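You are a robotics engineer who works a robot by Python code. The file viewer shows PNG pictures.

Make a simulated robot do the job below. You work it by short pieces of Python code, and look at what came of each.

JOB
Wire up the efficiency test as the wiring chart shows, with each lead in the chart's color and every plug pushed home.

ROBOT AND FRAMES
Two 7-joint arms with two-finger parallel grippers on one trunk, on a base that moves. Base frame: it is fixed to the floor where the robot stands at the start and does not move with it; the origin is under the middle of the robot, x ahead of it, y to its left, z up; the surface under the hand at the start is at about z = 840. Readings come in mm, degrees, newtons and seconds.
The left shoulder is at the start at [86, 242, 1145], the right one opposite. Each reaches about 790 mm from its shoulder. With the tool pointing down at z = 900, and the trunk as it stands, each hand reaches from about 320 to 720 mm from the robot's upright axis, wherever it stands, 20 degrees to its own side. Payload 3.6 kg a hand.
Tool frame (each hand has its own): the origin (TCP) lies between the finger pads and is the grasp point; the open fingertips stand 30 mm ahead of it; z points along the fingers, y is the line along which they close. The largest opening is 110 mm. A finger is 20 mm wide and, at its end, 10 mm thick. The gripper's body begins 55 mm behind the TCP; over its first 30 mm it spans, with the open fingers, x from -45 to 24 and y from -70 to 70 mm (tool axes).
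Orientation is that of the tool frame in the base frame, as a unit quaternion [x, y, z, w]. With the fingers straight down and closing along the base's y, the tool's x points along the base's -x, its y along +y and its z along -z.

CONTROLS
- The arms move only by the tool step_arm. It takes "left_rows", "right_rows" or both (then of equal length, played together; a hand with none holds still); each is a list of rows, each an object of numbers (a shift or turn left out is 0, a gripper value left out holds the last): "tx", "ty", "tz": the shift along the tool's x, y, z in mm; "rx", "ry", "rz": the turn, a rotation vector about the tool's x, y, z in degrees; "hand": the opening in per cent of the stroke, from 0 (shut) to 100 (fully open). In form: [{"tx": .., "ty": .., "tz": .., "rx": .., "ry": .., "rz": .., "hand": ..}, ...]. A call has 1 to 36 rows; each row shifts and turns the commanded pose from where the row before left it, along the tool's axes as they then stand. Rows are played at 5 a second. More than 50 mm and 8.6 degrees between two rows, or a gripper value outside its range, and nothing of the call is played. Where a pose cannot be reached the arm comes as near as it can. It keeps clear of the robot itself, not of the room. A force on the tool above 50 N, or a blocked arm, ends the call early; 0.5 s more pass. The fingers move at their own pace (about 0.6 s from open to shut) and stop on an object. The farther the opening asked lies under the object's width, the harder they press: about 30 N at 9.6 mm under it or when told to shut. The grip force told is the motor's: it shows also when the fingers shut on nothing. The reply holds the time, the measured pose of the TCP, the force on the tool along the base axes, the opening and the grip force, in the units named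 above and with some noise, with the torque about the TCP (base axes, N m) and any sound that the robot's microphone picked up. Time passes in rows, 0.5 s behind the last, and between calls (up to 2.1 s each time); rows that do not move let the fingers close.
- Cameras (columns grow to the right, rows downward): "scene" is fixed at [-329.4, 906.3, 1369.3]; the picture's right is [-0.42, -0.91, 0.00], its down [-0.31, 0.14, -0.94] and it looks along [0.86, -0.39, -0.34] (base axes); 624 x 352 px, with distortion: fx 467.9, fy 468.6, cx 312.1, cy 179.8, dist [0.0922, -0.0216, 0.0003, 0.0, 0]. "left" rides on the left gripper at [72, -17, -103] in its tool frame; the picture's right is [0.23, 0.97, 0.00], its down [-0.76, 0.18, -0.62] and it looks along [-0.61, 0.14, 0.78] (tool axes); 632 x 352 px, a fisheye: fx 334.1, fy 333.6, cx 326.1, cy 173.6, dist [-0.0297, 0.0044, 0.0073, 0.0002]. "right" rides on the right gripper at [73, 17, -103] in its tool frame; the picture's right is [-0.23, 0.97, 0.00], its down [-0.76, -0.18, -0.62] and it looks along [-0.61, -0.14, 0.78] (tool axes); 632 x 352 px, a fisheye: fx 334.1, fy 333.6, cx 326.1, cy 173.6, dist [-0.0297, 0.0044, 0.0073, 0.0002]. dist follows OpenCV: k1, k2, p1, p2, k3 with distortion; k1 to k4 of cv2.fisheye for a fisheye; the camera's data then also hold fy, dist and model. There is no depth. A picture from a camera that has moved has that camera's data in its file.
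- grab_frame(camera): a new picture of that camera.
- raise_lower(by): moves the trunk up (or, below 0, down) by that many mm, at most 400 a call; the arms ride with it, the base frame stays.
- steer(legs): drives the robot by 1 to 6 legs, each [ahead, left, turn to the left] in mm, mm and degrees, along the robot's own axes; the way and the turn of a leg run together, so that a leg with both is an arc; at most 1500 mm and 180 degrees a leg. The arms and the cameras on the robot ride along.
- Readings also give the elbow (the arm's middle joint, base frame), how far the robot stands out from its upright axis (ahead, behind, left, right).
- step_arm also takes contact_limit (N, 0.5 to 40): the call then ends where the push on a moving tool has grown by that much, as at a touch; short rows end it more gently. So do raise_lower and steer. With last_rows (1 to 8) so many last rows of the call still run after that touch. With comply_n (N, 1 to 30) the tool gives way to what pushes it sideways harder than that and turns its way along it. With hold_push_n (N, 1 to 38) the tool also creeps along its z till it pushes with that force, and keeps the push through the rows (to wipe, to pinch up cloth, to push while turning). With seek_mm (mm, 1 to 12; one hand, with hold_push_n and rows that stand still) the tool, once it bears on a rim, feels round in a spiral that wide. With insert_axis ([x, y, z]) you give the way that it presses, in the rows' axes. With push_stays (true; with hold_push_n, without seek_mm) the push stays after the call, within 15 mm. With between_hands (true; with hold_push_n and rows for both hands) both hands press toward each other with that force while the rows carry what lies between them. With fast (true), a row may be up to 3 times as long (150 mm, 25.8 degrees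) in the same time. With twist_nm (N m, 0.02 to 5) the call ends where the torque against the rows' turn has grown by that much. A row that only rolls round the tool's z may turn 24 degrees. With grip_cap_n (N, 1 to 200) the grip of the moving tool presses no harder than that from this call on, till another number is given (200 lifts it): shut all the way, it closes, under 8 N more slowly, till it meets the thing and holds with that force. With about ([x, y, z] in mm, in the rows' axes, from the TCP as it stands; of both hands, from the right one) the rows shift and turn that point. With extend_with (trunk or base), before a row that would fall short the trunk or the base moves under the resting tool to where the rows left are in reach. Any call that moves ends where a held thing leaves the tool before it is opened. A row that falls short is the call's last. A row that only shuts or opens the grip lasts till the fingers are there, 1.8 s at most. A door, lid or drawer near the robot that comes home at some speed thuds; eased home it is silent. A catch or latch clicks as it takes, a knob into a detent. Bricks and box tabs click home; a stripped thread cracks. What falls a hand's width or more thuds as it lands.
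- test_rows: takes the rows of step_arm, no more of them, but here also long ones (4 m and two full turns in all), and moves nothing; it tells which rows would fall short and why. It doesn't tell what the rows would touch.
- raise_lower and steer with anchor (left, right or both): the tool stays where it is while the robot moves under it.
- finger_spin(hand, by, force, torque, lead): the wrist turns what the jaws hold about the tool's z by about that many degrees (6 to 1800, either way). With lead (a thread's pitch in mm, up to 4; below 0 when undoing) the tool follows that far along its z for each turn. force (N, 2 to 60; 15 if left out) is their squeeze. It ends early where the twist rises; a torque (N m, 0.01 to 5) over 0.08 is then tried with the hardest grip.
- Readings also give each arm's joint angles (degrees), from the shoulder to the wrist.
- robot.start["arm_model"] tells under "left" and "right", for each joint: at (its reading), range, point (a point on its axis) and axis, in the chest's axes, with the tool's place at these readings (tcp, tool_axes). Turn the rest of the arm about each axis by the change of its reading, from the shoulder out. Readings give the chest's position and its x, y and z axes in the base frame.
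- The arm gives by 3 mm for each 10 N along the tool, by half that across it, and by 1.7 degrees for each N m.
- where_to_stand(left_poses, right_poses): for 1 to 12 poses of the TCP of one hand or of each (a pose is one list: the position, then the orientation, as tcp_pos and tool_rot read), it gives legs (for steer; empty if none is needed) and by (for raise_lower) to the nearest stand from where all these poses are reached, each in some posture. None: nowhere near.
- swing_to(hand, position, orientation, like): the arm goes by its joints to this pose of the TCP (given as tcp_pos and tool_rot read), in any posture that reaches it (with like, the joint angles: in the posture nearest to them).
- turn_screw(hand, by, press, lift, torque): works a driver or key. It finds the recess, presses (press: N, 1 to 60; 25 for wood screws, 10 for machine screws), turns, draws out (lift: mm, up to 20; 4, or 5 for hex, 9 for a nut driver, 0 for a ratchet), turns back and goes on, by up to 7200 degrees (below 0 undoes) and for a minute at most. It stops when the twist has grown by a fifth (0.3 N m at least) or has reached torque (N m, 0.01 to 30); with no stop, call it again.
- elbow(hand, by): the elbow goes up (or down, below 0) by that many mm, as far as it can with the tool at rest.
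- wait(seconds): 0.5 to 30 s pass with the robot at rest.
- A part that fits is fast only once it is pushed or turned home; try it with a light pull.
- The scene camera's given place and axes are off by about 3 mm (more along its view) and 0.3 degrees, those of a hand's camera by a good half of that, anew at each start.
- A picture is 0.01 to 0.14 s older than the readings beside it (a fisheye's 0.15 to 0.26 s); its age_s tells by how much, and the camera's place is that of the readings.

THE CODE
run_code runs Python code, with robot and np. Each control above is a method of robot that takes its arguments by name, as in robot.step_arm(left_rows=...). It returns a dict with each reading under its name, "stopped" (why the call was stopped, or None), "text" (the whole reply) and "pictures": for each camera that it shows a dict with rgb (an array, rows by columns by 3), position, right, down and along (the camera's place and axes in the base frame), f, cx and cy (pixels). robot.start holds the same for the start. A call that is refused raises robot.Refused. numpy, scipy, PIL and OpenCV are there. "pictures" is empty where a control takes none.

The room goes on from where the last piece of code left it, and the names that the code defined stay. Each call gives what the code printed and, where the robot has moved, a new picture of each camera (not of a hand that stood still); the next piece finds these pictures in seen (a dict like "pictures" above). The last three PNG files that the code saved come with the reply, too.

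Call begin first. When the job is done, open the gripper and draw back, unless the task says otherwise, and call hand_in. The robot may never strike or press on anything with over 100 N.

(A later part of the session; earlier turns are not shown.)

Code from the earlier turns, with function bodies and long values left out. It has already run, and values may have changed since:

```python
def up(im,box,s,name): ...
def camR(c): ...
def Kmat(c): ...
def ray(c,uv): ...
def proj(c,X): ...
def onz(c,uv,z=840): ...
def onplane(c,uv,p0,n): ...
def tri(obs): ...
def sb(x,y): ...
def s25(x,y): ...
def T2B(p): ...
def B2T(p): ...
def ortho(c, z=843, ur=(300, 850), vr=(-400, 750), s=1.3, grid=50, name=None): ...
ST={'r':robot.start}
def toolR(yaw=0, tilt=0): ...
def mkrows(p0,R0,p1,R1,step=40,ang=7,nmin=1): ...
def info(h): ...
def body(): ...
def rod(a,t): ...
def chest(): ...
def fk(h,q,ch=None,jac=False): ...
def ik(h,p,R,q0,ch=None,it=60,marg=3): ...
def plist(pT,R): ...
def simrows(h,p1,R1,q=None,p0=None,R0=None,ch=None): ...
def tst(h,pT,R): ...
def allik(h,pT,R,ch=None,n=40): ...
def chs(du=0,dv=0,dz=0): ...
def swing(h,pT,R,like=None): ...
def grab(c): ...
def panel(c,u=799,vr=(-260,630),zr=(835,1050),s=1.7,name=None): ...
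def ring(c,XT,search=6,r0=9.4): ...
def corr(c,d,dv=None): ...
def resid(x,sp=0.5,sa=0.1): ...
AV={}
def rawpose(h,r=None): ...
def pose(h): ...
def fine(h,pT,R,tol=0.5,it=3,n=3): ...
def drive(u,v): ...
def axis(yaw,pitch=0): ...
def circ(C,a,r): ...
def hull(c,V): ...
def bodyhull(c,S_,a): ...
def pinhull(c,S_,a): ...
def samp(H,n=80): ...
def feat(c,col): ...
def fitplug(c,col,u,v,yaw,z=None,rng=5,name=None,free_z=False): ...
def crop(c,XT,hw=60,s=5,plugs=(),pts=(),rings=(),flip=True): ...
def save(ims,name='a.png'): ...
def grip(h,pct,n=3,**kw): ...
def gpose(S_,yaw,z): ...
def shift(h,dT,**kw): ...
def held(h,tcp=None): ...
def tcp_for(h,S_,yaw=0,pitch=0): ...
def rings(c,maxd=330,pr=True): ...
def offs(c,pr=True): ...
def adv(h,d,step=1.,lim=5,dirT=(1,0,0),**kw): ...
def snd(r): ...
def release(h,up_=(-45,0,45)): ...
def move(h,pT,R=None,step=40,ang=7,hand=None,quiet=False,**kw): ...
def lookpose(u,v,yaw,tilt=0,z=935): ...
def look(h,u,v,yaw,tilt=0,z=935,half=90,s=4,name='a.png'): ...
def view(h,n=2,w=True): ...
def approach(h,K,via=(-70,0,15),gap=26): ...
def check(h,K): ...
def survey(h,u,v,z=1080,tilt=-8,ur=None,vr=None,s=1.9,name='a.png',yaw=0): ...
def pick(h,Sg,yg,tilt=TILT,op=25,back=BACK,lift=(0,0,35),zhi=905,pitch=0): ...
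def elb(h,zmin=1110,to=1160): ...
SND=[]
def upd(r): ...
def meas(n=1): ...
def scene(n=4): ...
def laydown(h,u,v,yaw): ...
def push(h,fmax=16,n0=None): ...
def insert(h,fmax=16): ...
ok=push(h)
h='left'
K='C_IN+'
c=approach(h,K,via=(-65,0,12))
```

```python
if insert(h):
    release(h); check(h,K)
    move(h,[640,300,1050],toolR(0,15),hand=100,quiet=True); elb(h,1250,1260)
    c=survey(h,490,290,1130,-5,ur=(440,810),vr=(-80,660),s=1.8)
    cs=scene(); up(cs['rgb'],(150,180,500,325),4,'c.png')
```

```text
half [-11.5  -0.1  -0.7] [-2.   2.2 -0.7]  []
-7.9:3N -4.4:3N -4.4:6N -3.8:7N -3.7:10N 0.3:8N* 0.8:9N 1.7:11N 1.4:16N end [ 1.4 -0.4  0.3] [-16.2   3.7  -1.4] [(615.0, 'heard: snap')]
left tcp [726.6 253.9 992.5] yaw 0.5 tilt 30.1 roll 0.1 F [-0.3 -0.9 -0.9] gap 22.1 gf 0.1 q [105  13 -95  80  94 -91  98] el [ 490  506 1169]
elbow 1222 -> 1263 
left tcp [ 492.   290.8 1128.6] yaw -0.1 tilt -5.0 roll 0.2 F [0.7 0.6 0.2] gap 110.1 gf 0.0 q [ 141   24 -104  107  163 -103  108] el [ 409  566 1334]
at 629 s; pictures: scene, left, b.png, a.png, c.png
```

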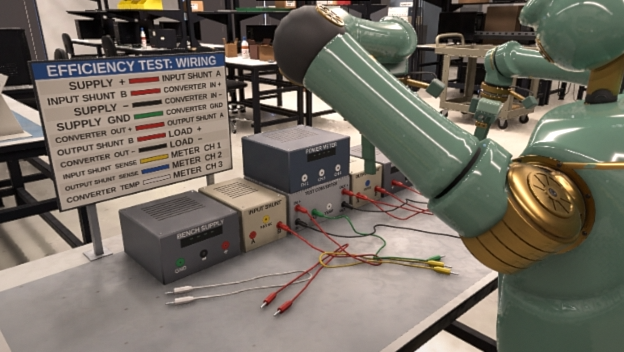

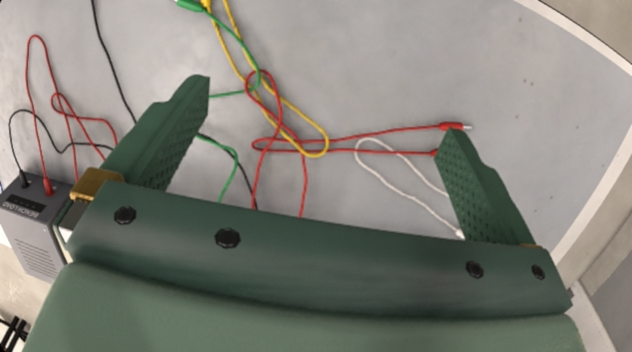

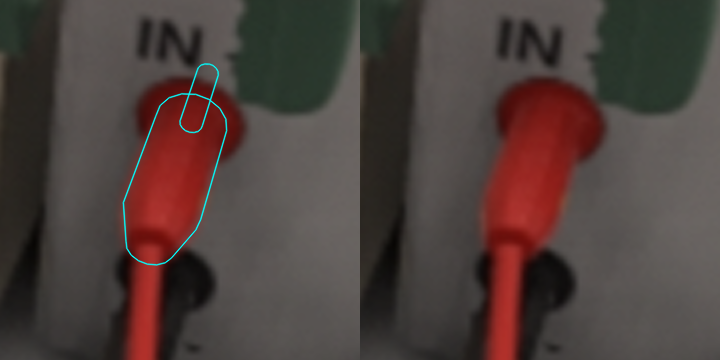

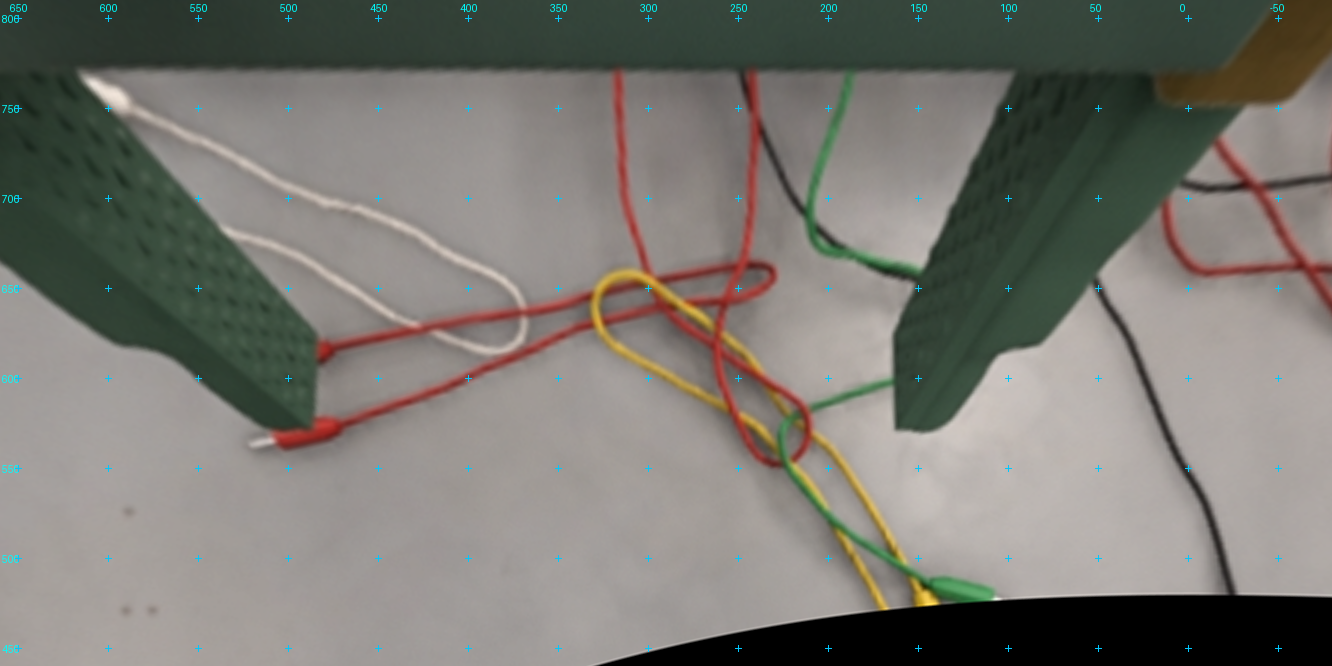

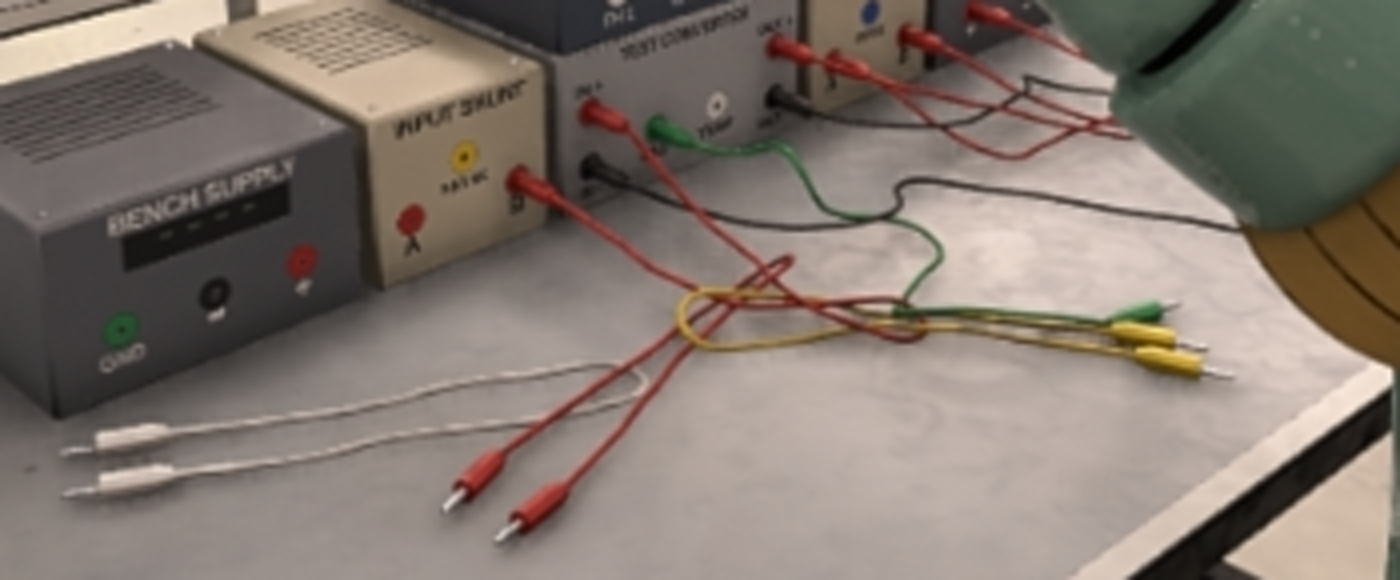

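```python
move('left',[470,470,1120],toolR(-20,10),quiet=True)
drive(97,570); info('left')
h='right'
move(h,[570,400,1010],toolR(95,0),quiet=True); elb(h,1150,1190)
c=look(h,590,492,100,z=940,half=60,s=4,name='b.png')
Sa,ya=fitplug(c,'red',611,493,103); Sb,yb=fitplug(c,'red',570,488,100)
save([crop(c,s_-12*axis(y_),45,4,[(s_,axis(y_))]) for s_,y_ in ((Sa,ya),(Sb,yb))],'c.png')
```

```text
None
base [ 97.9 574.4] hd 0.4 chest [ 162.2  573.4 1150.5] bow 10.5 travel [-263.0, 500.0] out [477.0, 316.0, 577.0, 604.0] t 633.3
left tcp [ 469.   826.2 1119.3] yaw -20.2 tilt 10.0 roll 0.0 F [-0.4 -0.1 -0.5] gap 110.1 gf 0.1 q [ 141   65 -100  131  150 -113   83] el [ 305 1086 1245]
right tcp [594.7 466.1 941.6] yaw 100.0 tilt -0.4 roll 0.0 F [ 0.2 -0.9  1.1] gap 109.8 gf 0.1 q [ 110   28 -104   99  125  -95   -1] el [ 470  211 1181]
plug centre [609.4 492.3] yaw 110.9 score 0.393
plug centre [568.6 487.8] yaw 102.3 score 0.388
at 637 s; pictures: scene, right, left, b.png, c.png
```

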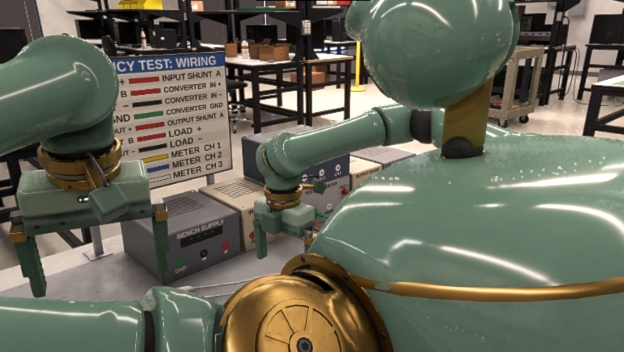

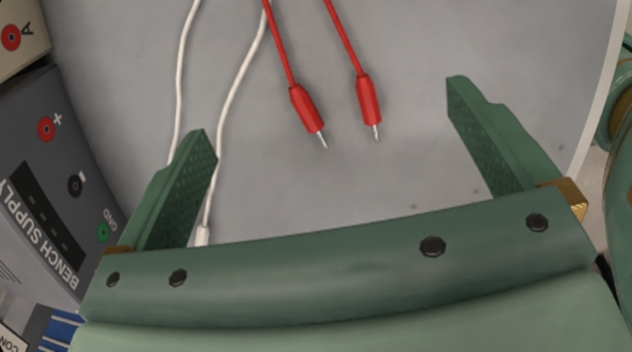

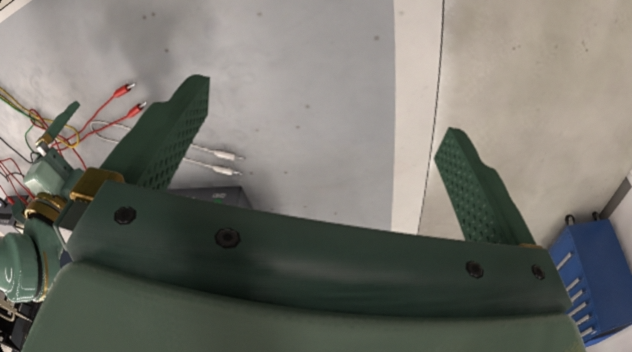

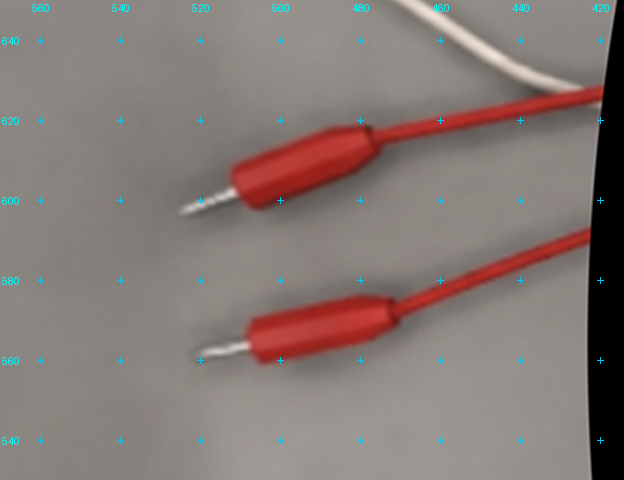

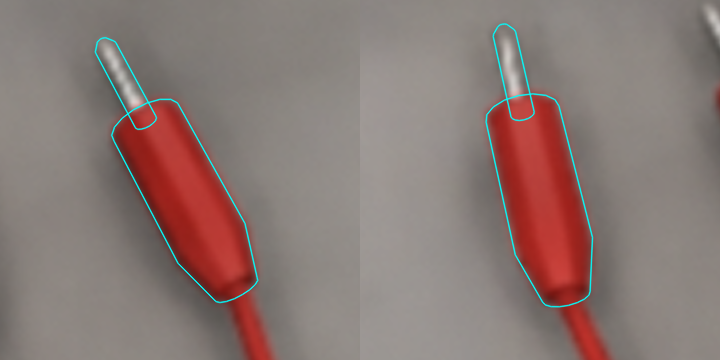

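```python
K='I_A'
if pick(h,Sa,ya,op=23,lift=(0,0,40)):
    move(h,*tcp_for(h,[690,460,900],yaw=45),step=15,quiet=True)
    c=approach(h,K,via=(-60,10,10))
    save([crop(c,held(h)[0],60,3,[held(h)],rings=[ST['Jt']])],'c.png')
    if insert(h): release(h); check(h,K)
```

```text
touch at +0.3 True [0.3 0.1 0. ]
right tcp [612.  483.3 871.4] yaw 110.9 tilt 30.3 roll 0.4 F [-0.4 -0.5  1. ] gap 10.8 gf 30.3 q [ 86  33 -88  85 129 -82 -42] el [ 451  186 1079]
in hand [-10.   -1.   35.2]
gap 10.8 F [-0.7  1.1 -0.4]
S_GND(0.1,-1.3) S_-(0.2,-1.4) S_+(0.1,-1.4) C_TEMP(0.1,-1.6)
  offset [ 0.   0.1 -1.4] rms px 0.10
err [-33.1  -1.4   0.1] F [ 0.6 -0.4 -0.3]
err [-26.2   0.4  -0.6] ax [57.3  0.  -0.4]
right tcp [750.2 392.3 905.4] yaw 0.0 tilt 29.6 roll -0.2 F [-0.2  0.6 -0.5] gap 10.8 gf 30.5 q [  99   32 -101   85   83  -73   82] el [ 461  185 1130]
half [-12.5   0.4  -0.5] [-1.  -2.1 -0.3]  []
-11.8:4N -7.2:2N -6.4:3N -4.4:5N -5.2:8N -3.4:10N -0.9:8N* 0.3:9N -0.1:12N -0.1:17N end [-0.1  1.1 -0.4] [-16.8  -3.5   0. ] [(667.7, 'heard: snap')]
right tcp [730.5 394.6 964.5] yaw -0.2 tilt 29.8 roll -0.3 F [ 0.3 -0.1  0.3] gap 22.1 gf 0.1 q [105  36 -99  93  90 -81  86] el [ 452  174 1160]
at 677 s; pictures: scene, right, a.png, c.png, b.png
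```

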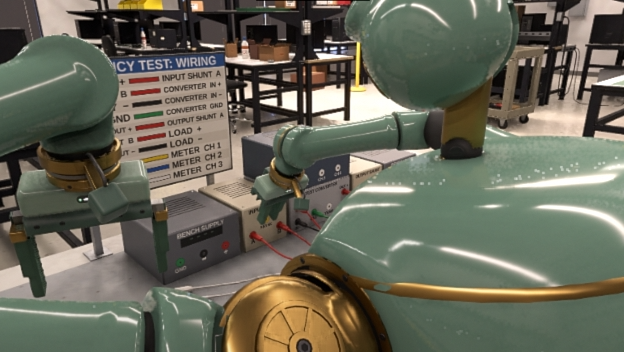

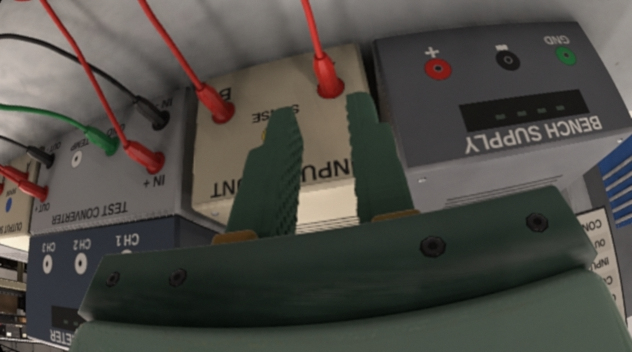

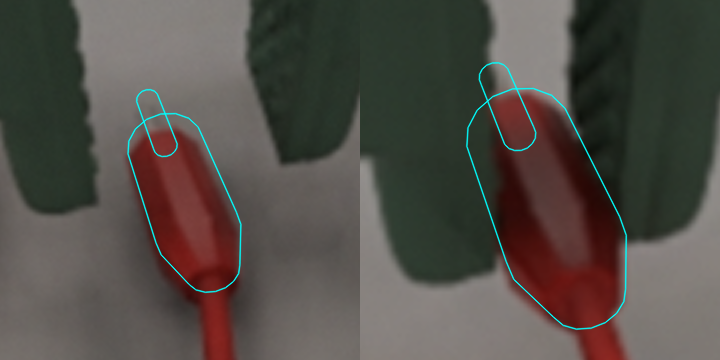

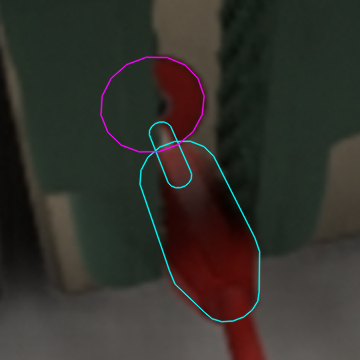

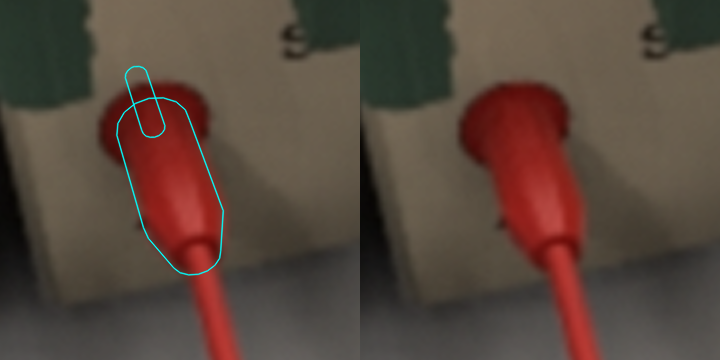

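```python
move(h,[650,430,1040],toolR(0,15),hand=100,quiet=True)
c=survey(h,530,450,1100,-5,ur=(480,800),vr=(180,700),s=2.0)
c=look(h,738,612,55,z=965,half=55,s=4,name='b.png')
Sa,ya=fitplug(c,'white',757,606,63); Sb,yb=fitplug(c,'white',723,621,63)
save([crop(c,s_-12*axis(y_),45,4,[(s_,axis(y_))]) for s_,y_ in ((Sa,ya),(Sb,yb))],'c.png')
```

```text
right tcp [ 529.8  449.6 1099. ] yaw 0.1 tilt -5.0 roll -0.1 F [ 0.7  0.4 -0.5] gap 109.5 gf 0.1 q [ 132   32 -102  106  157 -110  106] el [ 425  190 1284]
right tcp [714.7 580.9 966.4] yaw 54.8 tilt 0.0 roll 0.4 F [-0.2  0.8 -0.3] gap 109.5 gf 0.1 q [ 101   -7  -86   36  125 -113   26] el [ 489  399 1147]
plug centre [754.4 599.7] yaw 65.7 score 0.384
plug centre [719.1 616. ] yaw 65.0 score 0.386
at 683 s; pictures: scene, right, a.png, b.png, c.png
```

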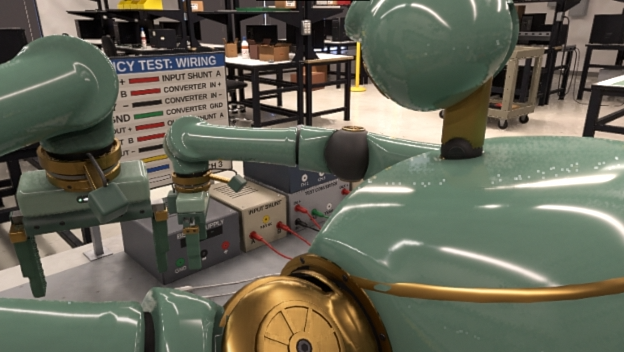

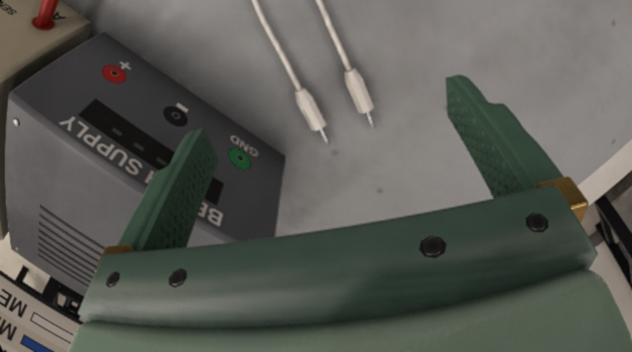

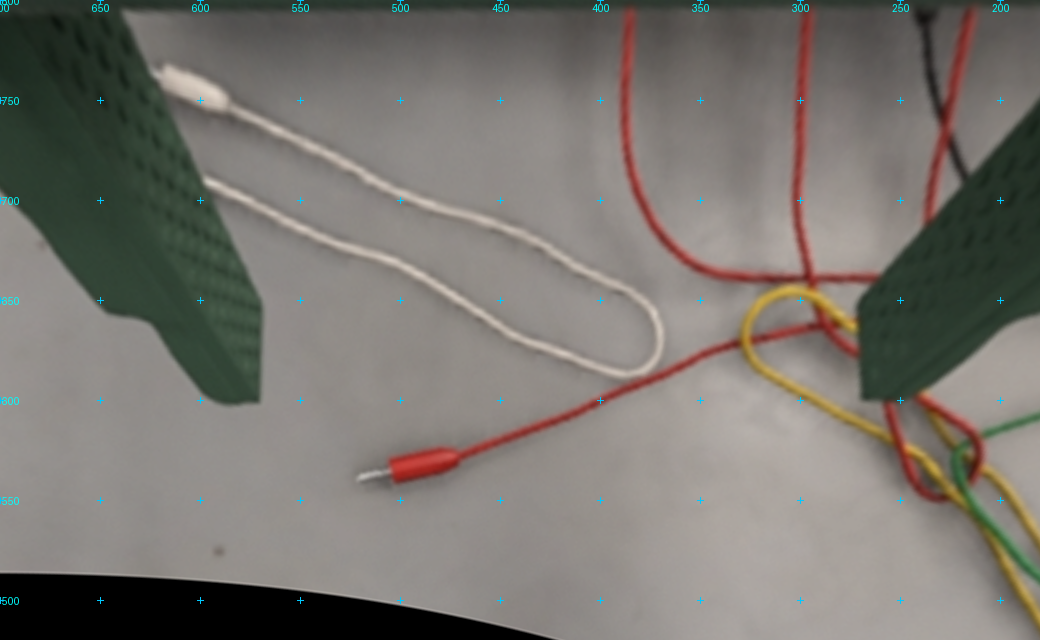

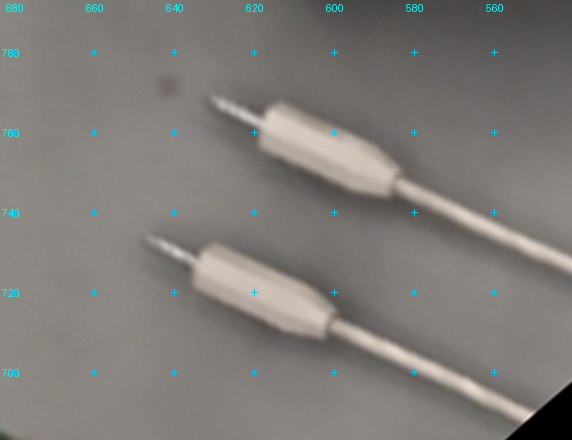

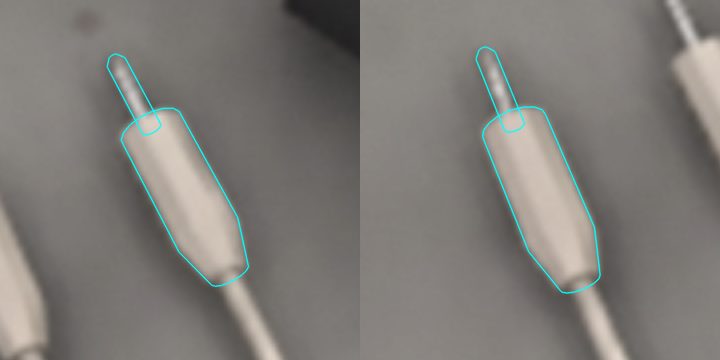

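```python
K='C_TEMP'
if pick(h,Sb,yb,op=23,lift=(-10,0,45)):
    move(h,*tcp_for(h,[620,540,960],yaw=30),step=15,quiet=True)
    move(h,*tcp_for(h,[560,330,985],yaw=0),step=15,quiet=True)
    move(h,*tcp_for(h,[560,90,975],yaw=0),step=15); meas(1); print(AV[h+'F'])
    move(h,*tcp_for(h,[700,135,935],yaw=0),step=15); elb(h,1060,1110)
    c=approach(h,K,via=(-60,0,15))
    save([crop(c,held(h)[0],60,3,[held(h)],rings=[ST['Jt']])],'c.png')
```

```text
touch at -0.2 True [0.2 0.2 0.4]
right tcp [717.  607.4 872.1] yaw 65.1 tilt 29.8 roll -0.2 F [-0.4  0.1  0. ] gap 10.9 gf 30.1 q [ 82  10 -79  64  96 -71   6] el [ 481  306 1052]
in hand [-9.3  1.7 35.4]
gap 10.9 F [-0.2  0.1 -0.5]
right tcp [ 533.8   89.4 1001.6] yaw -0.1 tilt 29.9 roll -0.2 F [0.3 0.1 0.3] gap 10.9 gf 29.8 q [ 99 100 -82 120 104 -79  45] el [ 161   18 1145]
[ 0.  -0.3 -0.1]
right tcp [675.9 136.7 960.6] yaw 0.2 tilt 30.1 roll 0.1 F [0.9 0.  0. ] gap 10.9 gf 30.3 q [ 94  72 -85  96  94 -72  48] el [ 305   44 1132]
O_S(-0.8,-0.0)
err [-32.   -1.   -0.4] F [ 0.1 -0.3  0.2]
err [-25.7   2.   -0.8] ax [57.3  0.2  0. ]
right tcp [749.8 142.2 904.6] yaw 0.2 tilt 30.0 roll 0.2 F [-0.6 -0.2 -0.6] gap 10.9 gf 30.0 q [ 88  57 -84  74  92 -64  38] el [ 371   87 1106]
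at 710 s; pictures: scene, right, a.png, c.png
```

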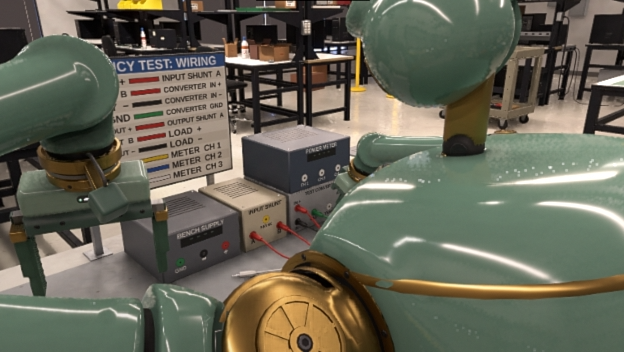

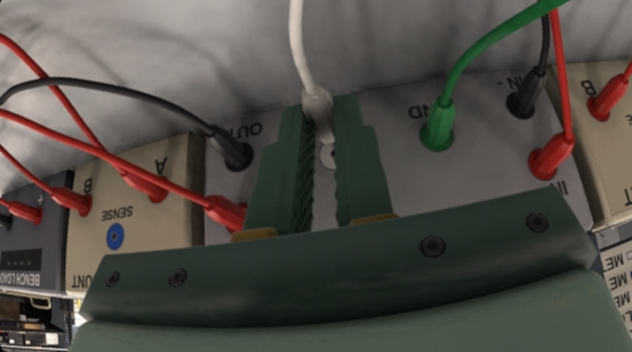

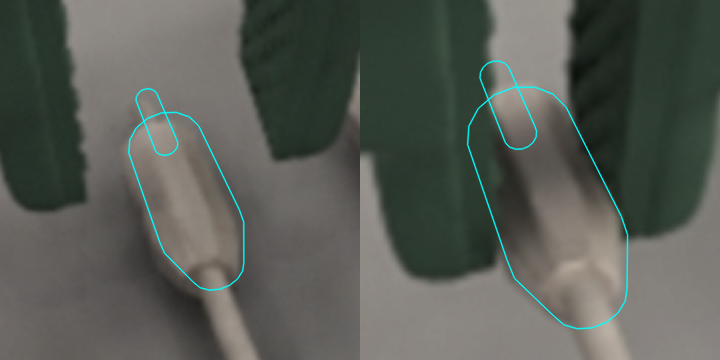

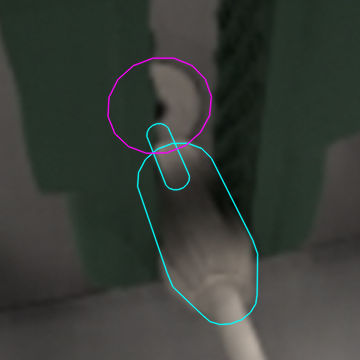

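```python
ST['Jt']=ST['Jt']+np.array([0,1.2,-0.5])
if insert(h):
    release(h); check(h,K)
    move(h,[670,190,1050],toolR(0,20),hand=100,quiet=True); elb(h,1200,1230)
    c=survey(h,530,420,1100,-5,ur=(480,800),vr=(150,670),s=2.0)
```

```text
half [-12.   -1.1  -0.4] [-2.8 -1.4  1.7]  []
-8.2:2N -6.1:5N -5.7:6N -5.0:10N -2.0:7N -0.7:8N* -1.2:10N -0.4:14N 0.1:18N end [ 0.1 -1.5  0.1] [-17.6   0.8   1.3] [(720.9, 'heard: snap')]
right tcp [729.  141.5 963.3] yaw -0.0 tilt 30.1 roll -0.0 F [-0.2 -0.2  0.4] gap 21.9 gf 0.0 q [ 95  62 -85  82  96 -72  43] el [ 355   71 1132]
elbow 1172 -> 1234 
right tcp [ 529.8  418.6 1098.4] yaw 0.4 tilt -4.6 roll -0.3 F [ 0.1 -0.   0.6] gap 109.9 gf 0.1 q [ 144   34 -119  108  158  -98   90] el [ 389  177 1325]
at 735 s; pictures: scene, right, b.png, a.png
```

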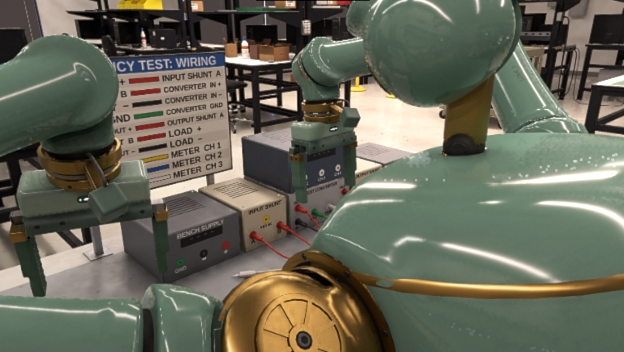

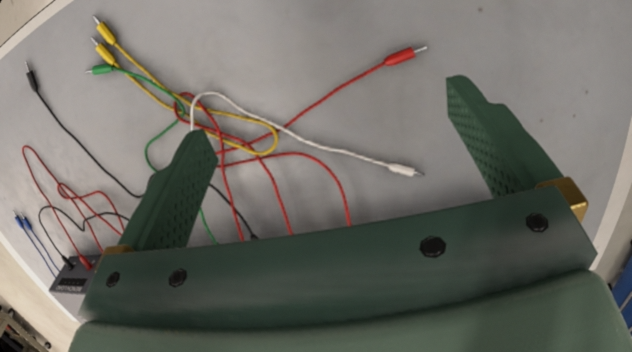

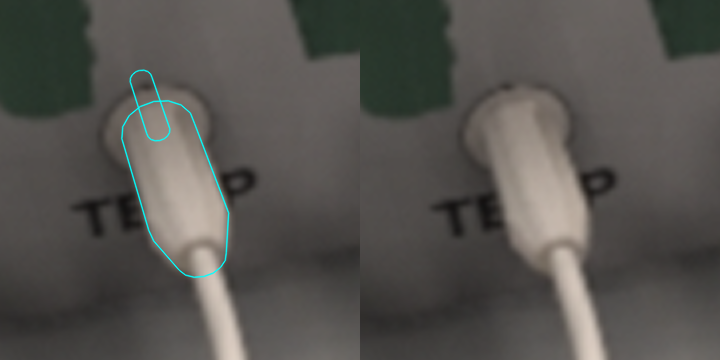

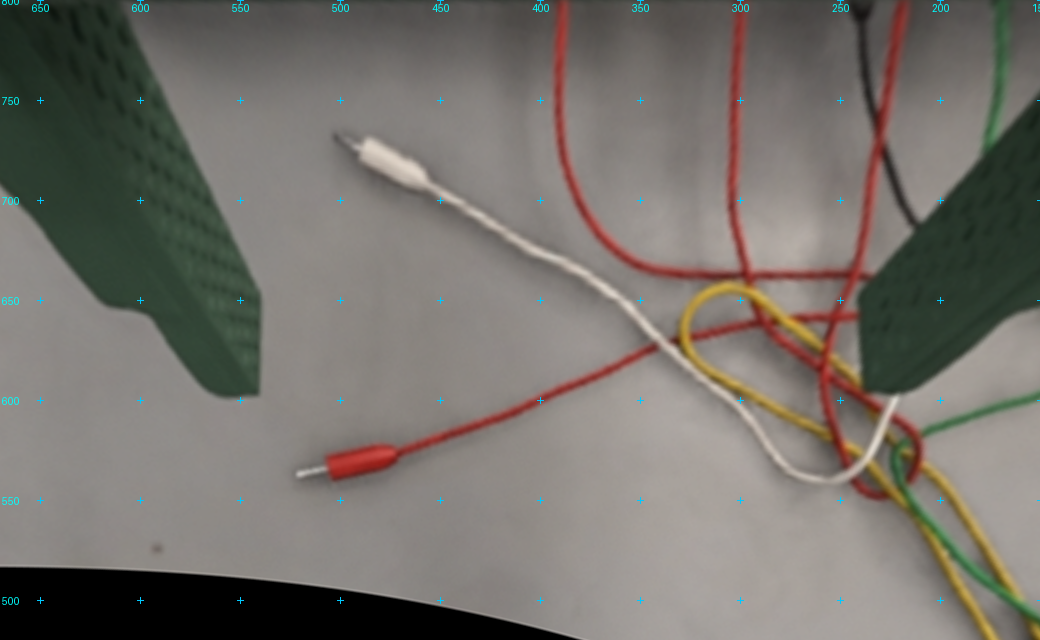

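```python
c=look(h,718,473,55,z=965,name=None); elb(h,1130,1170)
Sg,yg=fitplug(c,'white',718,473,58)
K='M3'
if pick(h,Sg,yg,op=23,lift=(-10,0,50)):
    move(h,*tcp_for(h,[650,420,1000],yaw=30),step=15,quiet=True)
    move(h,*tcp_for(h,[620,220,1040],yaw=5),step=15,quiet=True)
    move(h,*tcp_for(h,[690,108,1010],yaw=0),step=15); meas(1); print(AV[h+'F'])
    c=approach(h,K,via=(-60,0,8))
    save([crop(c,held(h)[0],60,3,[held(h)],rings=[ST['Jt']])],'c.png')
```

```text
right tcp [691.5 440.  962.9] yaw 54.8 tilt -0.5 roll 0.1 F [-0.3 -0.   0.3] gap 109.9 gf 0.0 q [ 109   21 -104   71  132 -100   24] el [ 477  246 1186]
plug centre [713.7 472. ] yaw 60.6 score 0.390
touch at +0.1 True [0.4 0.3 0.8]
right tcp [709.4 463.2 870.4] yaw 60.6 tilt 29.9 roll 0.1 F [ 1.  -0.   0.1] gap 11.1 gf 30.2 q [ 89  33 -92  80 105 -60   1] el [ 455  188 1091]
in hand [-11.1   0.6  34.6]
gap 11.1 F [-0.9  0.2 -0.3]
right tcp [ 662.5  107.5 1034.5] yaw -0.2 tilt 29.9 roll -0.3 F [-0.1 -0.4  0.3] gap 11.1 gf 30.0 q [113  75 -96  95 105 -80  45] el [ 291   38 1168]
[-1.1 -0.2 -0.4]
I_S(-1.3,1.3) M1(-1.1,1.2) M2(-0.9,1.2) O_S(-0.3,1.4)
  offset [ 0.6 -0.8  0.9] rms px 0.06
err [-32.5  -0.2  -0. ] F [ 0.4  0.2 -0.4]
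err [-26.7   0.2   0. ] ax [57.3  0.2  0.2]
right tcp [ 749.1  108.6 1007.7] yaw 0.2 tilt 30.2 roll 0.0 F [-0.3 -0.1  0.1] gap 11.1 gf 30.2 q [109  59 -99  72 108 -71  33] el [ 365   77 1168]
at 761 s; pictures: scene, right, a.png, c.png
```

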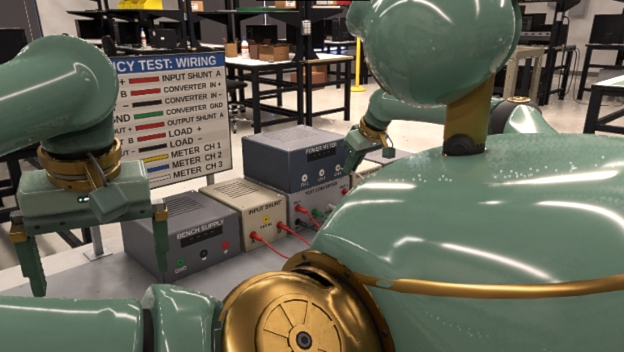

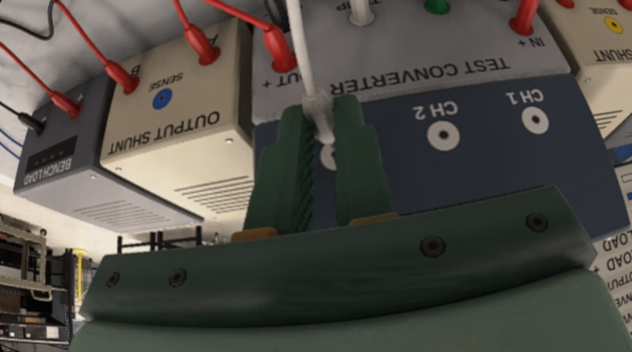

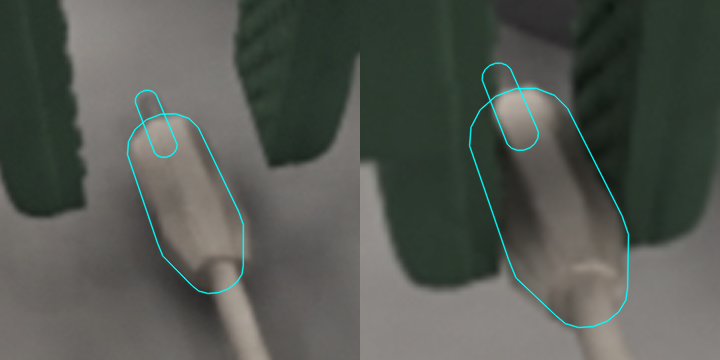

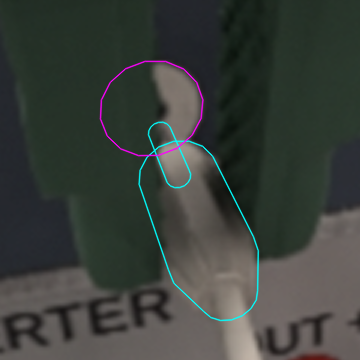

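```python
if insert(h):
    release(h); c=check(h,K); offs(c)
    move(h,[620,330,1080],toolR(45,10),hand=100,quiet=True)
    move(h,[570,440,1010],toolR(95,0),quiet=True); elb(h,1150,1190)
    c=look(h,569,488,100,z=940,half=50,s=3.5,name='a.png')
    Sg,yg=fitplug(c,'red',569,488,102)
```

```text
half [-13.2   0.6  -1.8] [-3.5 -1.9  0. ]  []
-9.7:2N -7.1:5N -6.0:6N -5.3:9N -6.0:10N -1.6:9N* -0.8:8N -0.9:13N -1.1:17N end [-1.1 -0.3 -1.7] [-17.2   0.    1.1] [(771.3, 'heard: snap')]
right tcp [ 727.1  108.4 1066.5] yaw 0.1 tilt 30.1 roll 0.0 F [-0.3 -0.4 -0.3] gap 21.7 gf 0.1 q [115  62 -96  76 111 -82  38] el [ 349   71 1187]
M1(0.5,-1.6) M2(0.5,-1.5) O_S(0.7,-1.2)
  offset [ 0.2  0.5 -1.6] rms px 0.09
right tcp [576.2 460.  940.9] yaw 99.6 tilt 0.4 roll -0.0 F [ 0.2 -0.6  0.2] gap 109.9 gf 0.0 q [ 102   32  -95  104  122 -103    5] el [ 463  194 1153]
plug centre [569.2 486.4] yaw 101.9 score 0.393
at 787 s; pictures: scene, right, b.png, a.png
```

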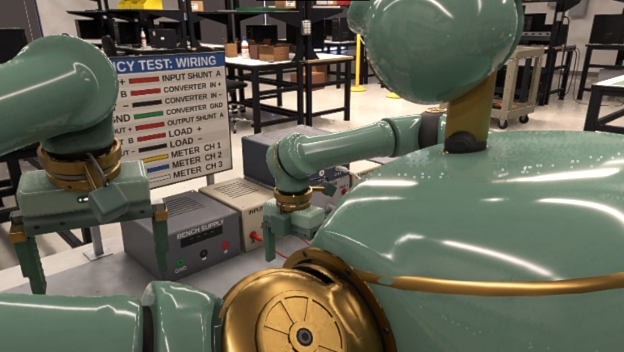

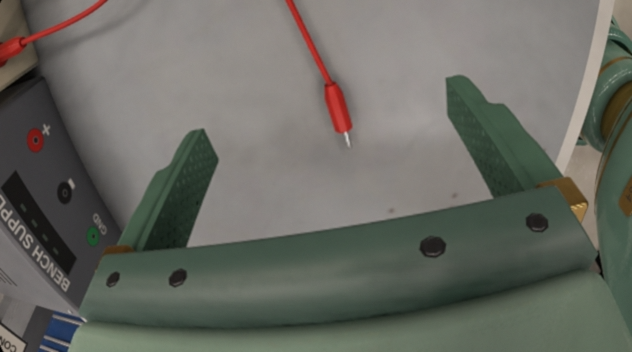

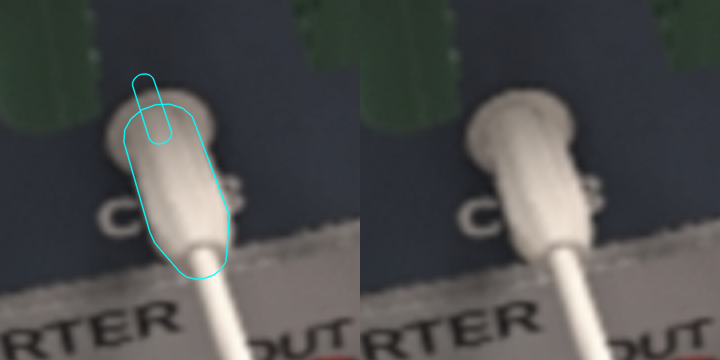

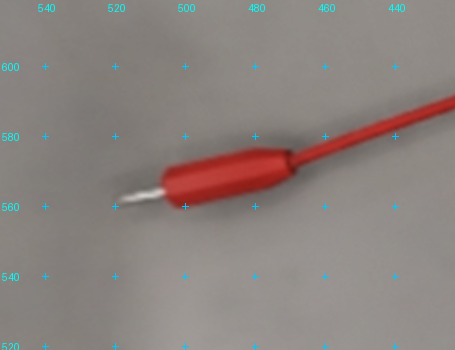

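```python
K='S_+'
if pick(h,Sg,yg,op=23,lift=(0,0,40)):
    move(h,*tcp_for(h,[670,495,900],yaw=45),step=15,quiet=True)
    c=approach(h,K,via=(-60,8,10))
    save([crop(c,held(h)[0],60,3,[held(h)],rings=[ST['Jt']])],'c.png')
    if insert(h): release(h); check(h,K)
```

```text
touch at +0.2 True [-0.9  0.2  1.6]
right tcp [571.9 474.6 871.5] yaw 101.9 tilt 29.7 roll 0.3 F [ 0.3 -0.7  0.3] gap 11.3 gf 30.0 q [ 78  40 -80 101 116 -79 -25] el [ 418  150 1058]
in hand [-12.7   0.2  36.6]
gap 11.3 F [-0.  -0.7 -0.5]
S_GND(-1.2,0.3) S_-(-0.9,0.3) M1(0.2,-0.2)
  offset [ 0.7 -0.8 -0. ] rms px 0.07
err [-32.8  -0.4  -1.6] F [-0.5 -0.9 -0.5]
err [-26.6  -0.3   0.8] ax [57.3 -0.1  0. ]
right tcp [746.1 468.5 905.3] yaw -0.1 tilt 30.0 roll 0.1 F [-0.5 -0.5 -0.1] gap 11.3 gf 29.9 q [ 90  22 -88  80  78 -85  88] el [ 475  238 1097]
half [-12.   -0.6  -0.2] [-2.6 -1.1  0.6]  []
-9.0:3N -5.0:4N -6.2:6N -4.0:9N -1.6:8N -1.8:8N* 0.2:9N 0.7:14N 0.1:17N end [ 0.1 -0.8  0.1] [-16.6  -3.8  -0.5] [(814.7, 'heard: snap')]
right tcp [725.5 467.9 964.6] yaw -0.3 tilt 30.0 roll 0.0 F [-0.   0.3 -0.6] gap 21.7 gf 0.1 q [ 95  25 -86  88  86 -94  94] el [ 475  228 1124]
at 825 s; pictures: scene, right, a.png, c.png, b.png
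```

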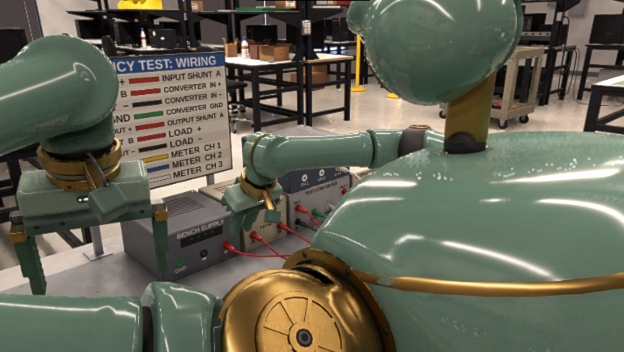

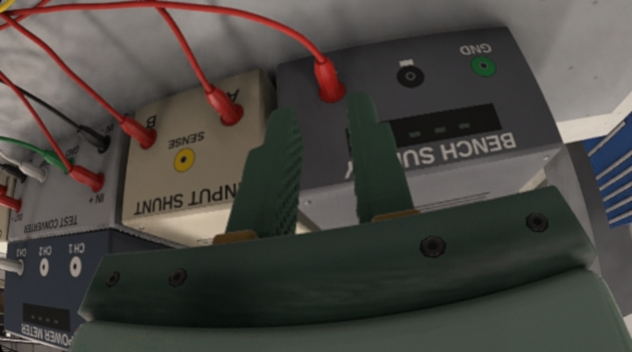

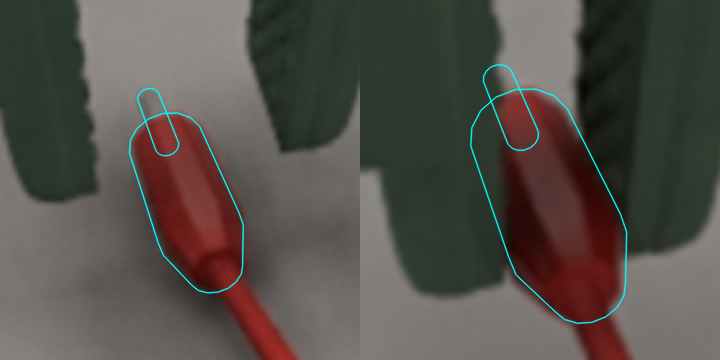

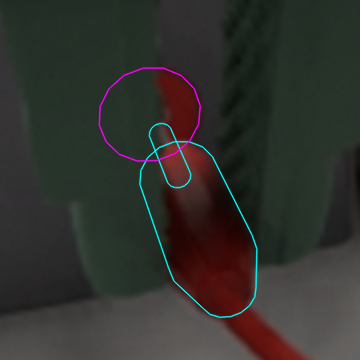

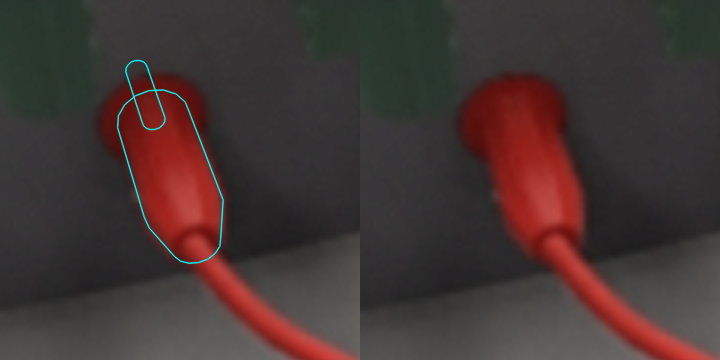

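```python
move(h,[620,400,1080],toolR(0,20),hand=100,quiet=True)
move(h,[480,330,1100],toolR(0,0),quiet=True)
drive(97,290)
c=survey(h,450,100,1080,-12,ur=(380,680),vr=(-120,340),s=2.5)
move(h,[560,130,1100],toolR(0,-5),quiet=True); c2=view(h); ortho(c2,z=844,ur=(520,810),vr=(-60,420),s=2.4,name='b.png')
```

```text
None
base [ 92.1 289.5] hd 0.1 chest [ 157.5  288.8 1152.6] bow 10.4 travel [-265.0, 498.0] out [439.0, 318.0, 577.0, 555.0] t 830.1
right tcp [ 450.7  100.2 1080.9] yaw -0.3 tilt -12.4 roll -0.2 F [ 0.1 -0.6 -0.2] gap 109.8 gf 0.2 q [ 126   48  -96  123  163 -118  115] el [ 383 -169 1243]
at 833 s; pictures: scene, right, left, a.png, b.png
```

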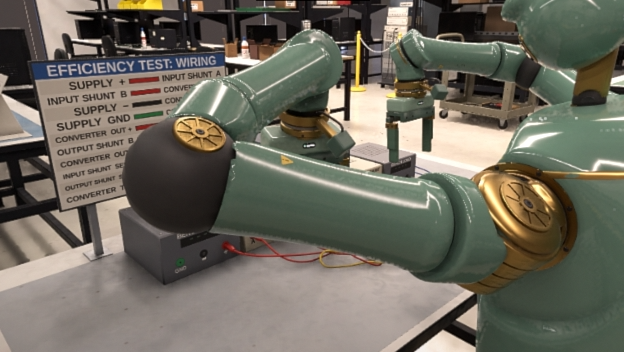

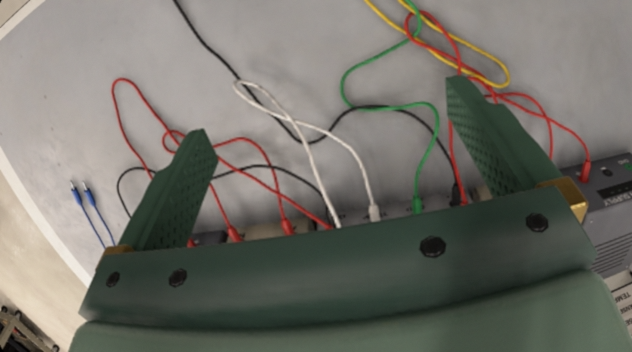

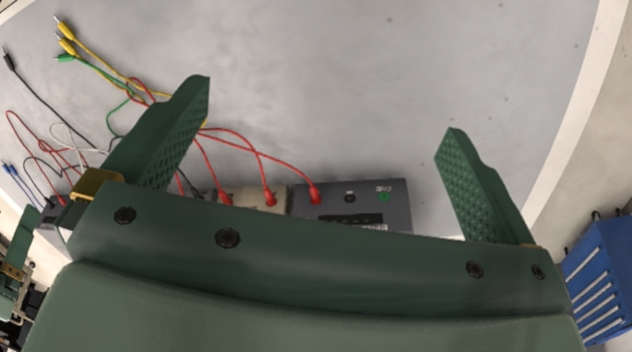

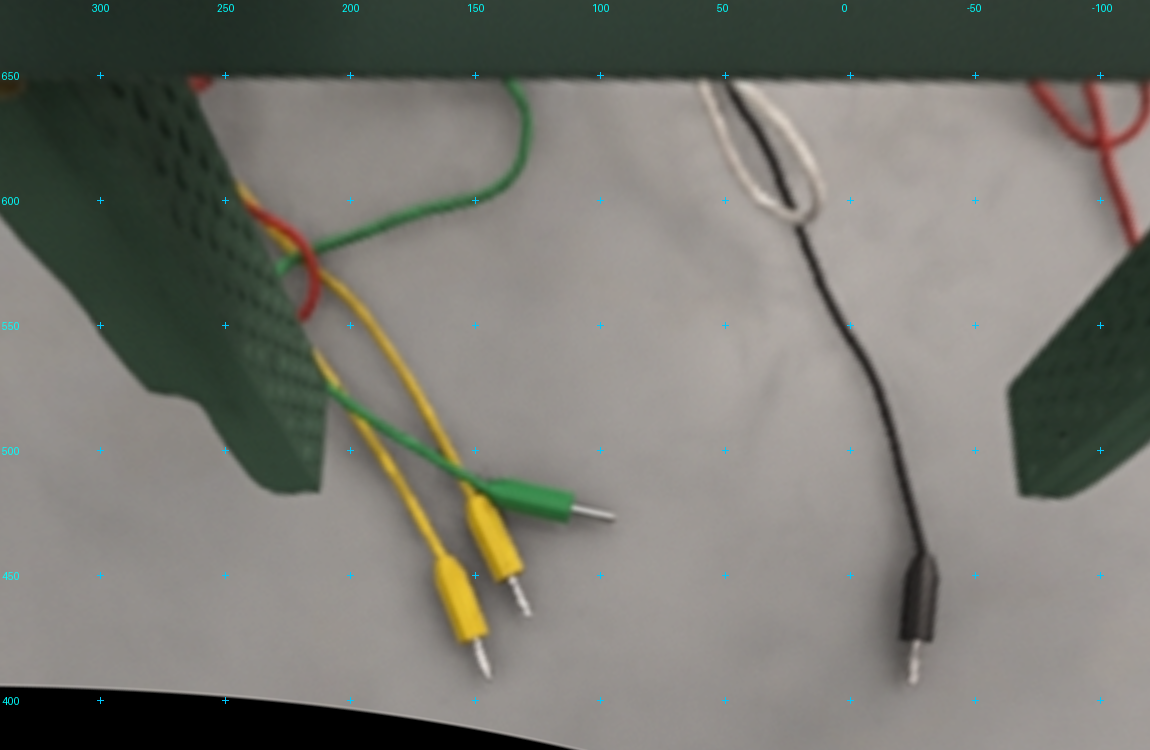

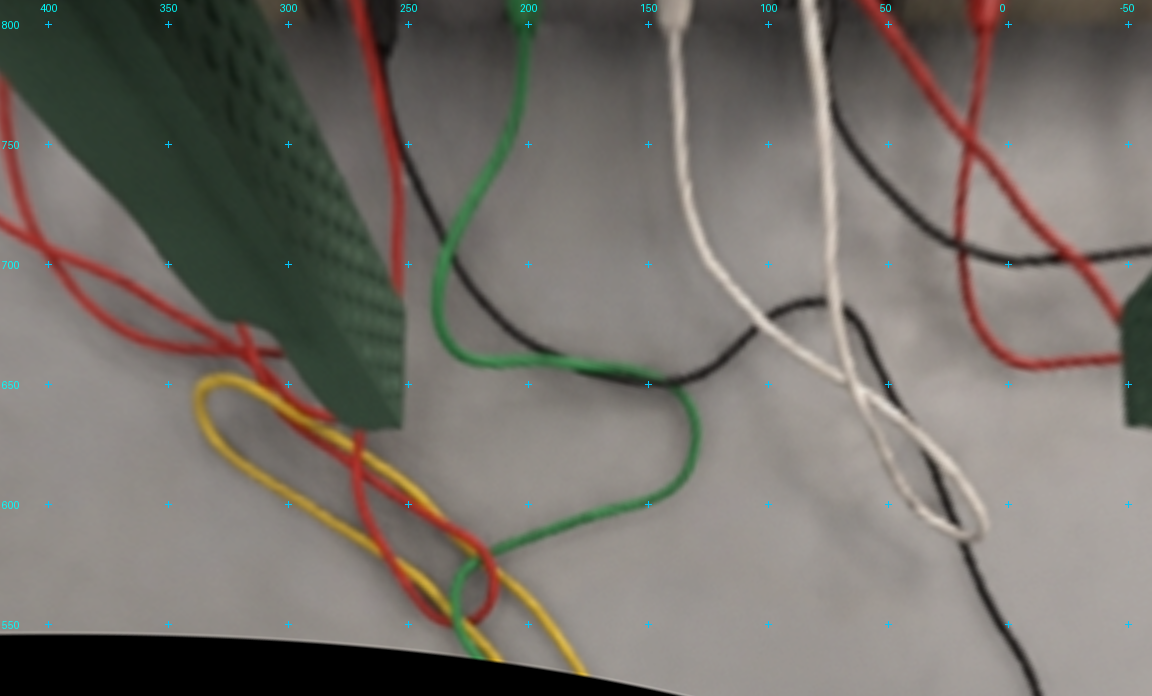

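```python
move('right',[520,-150,1100],toolR(20,5),quiet=True)
h='left'
move(h,[490,250,1020],toolR(-95,0),quiet=True); elb(h,1150,1180)
c=look(h,475,130,-100,z=935,half=55,s=4.5,name='a.png')
Sg,yg=fitplug(c,'green',481,128,-101)
save([crop(c,Sg-12*axis(yg),45,4,[(Sg,axis(yg))])],'c.png')
```

```text
left tcp [479.  156.5 938.2] yaw -100.0 tilt 0.2 roll -0.1 F [ 1.2  0.4 -0.3] gap 110.1 gf 0.0 q [ 100  -10  -92   86  123 -106   30] el [ 481  446 1140]
plug centre [482.3 129.2] yaw -102.9 score 0.282
at 839 s; pictures: scene, right, left, a.png, c.png
```

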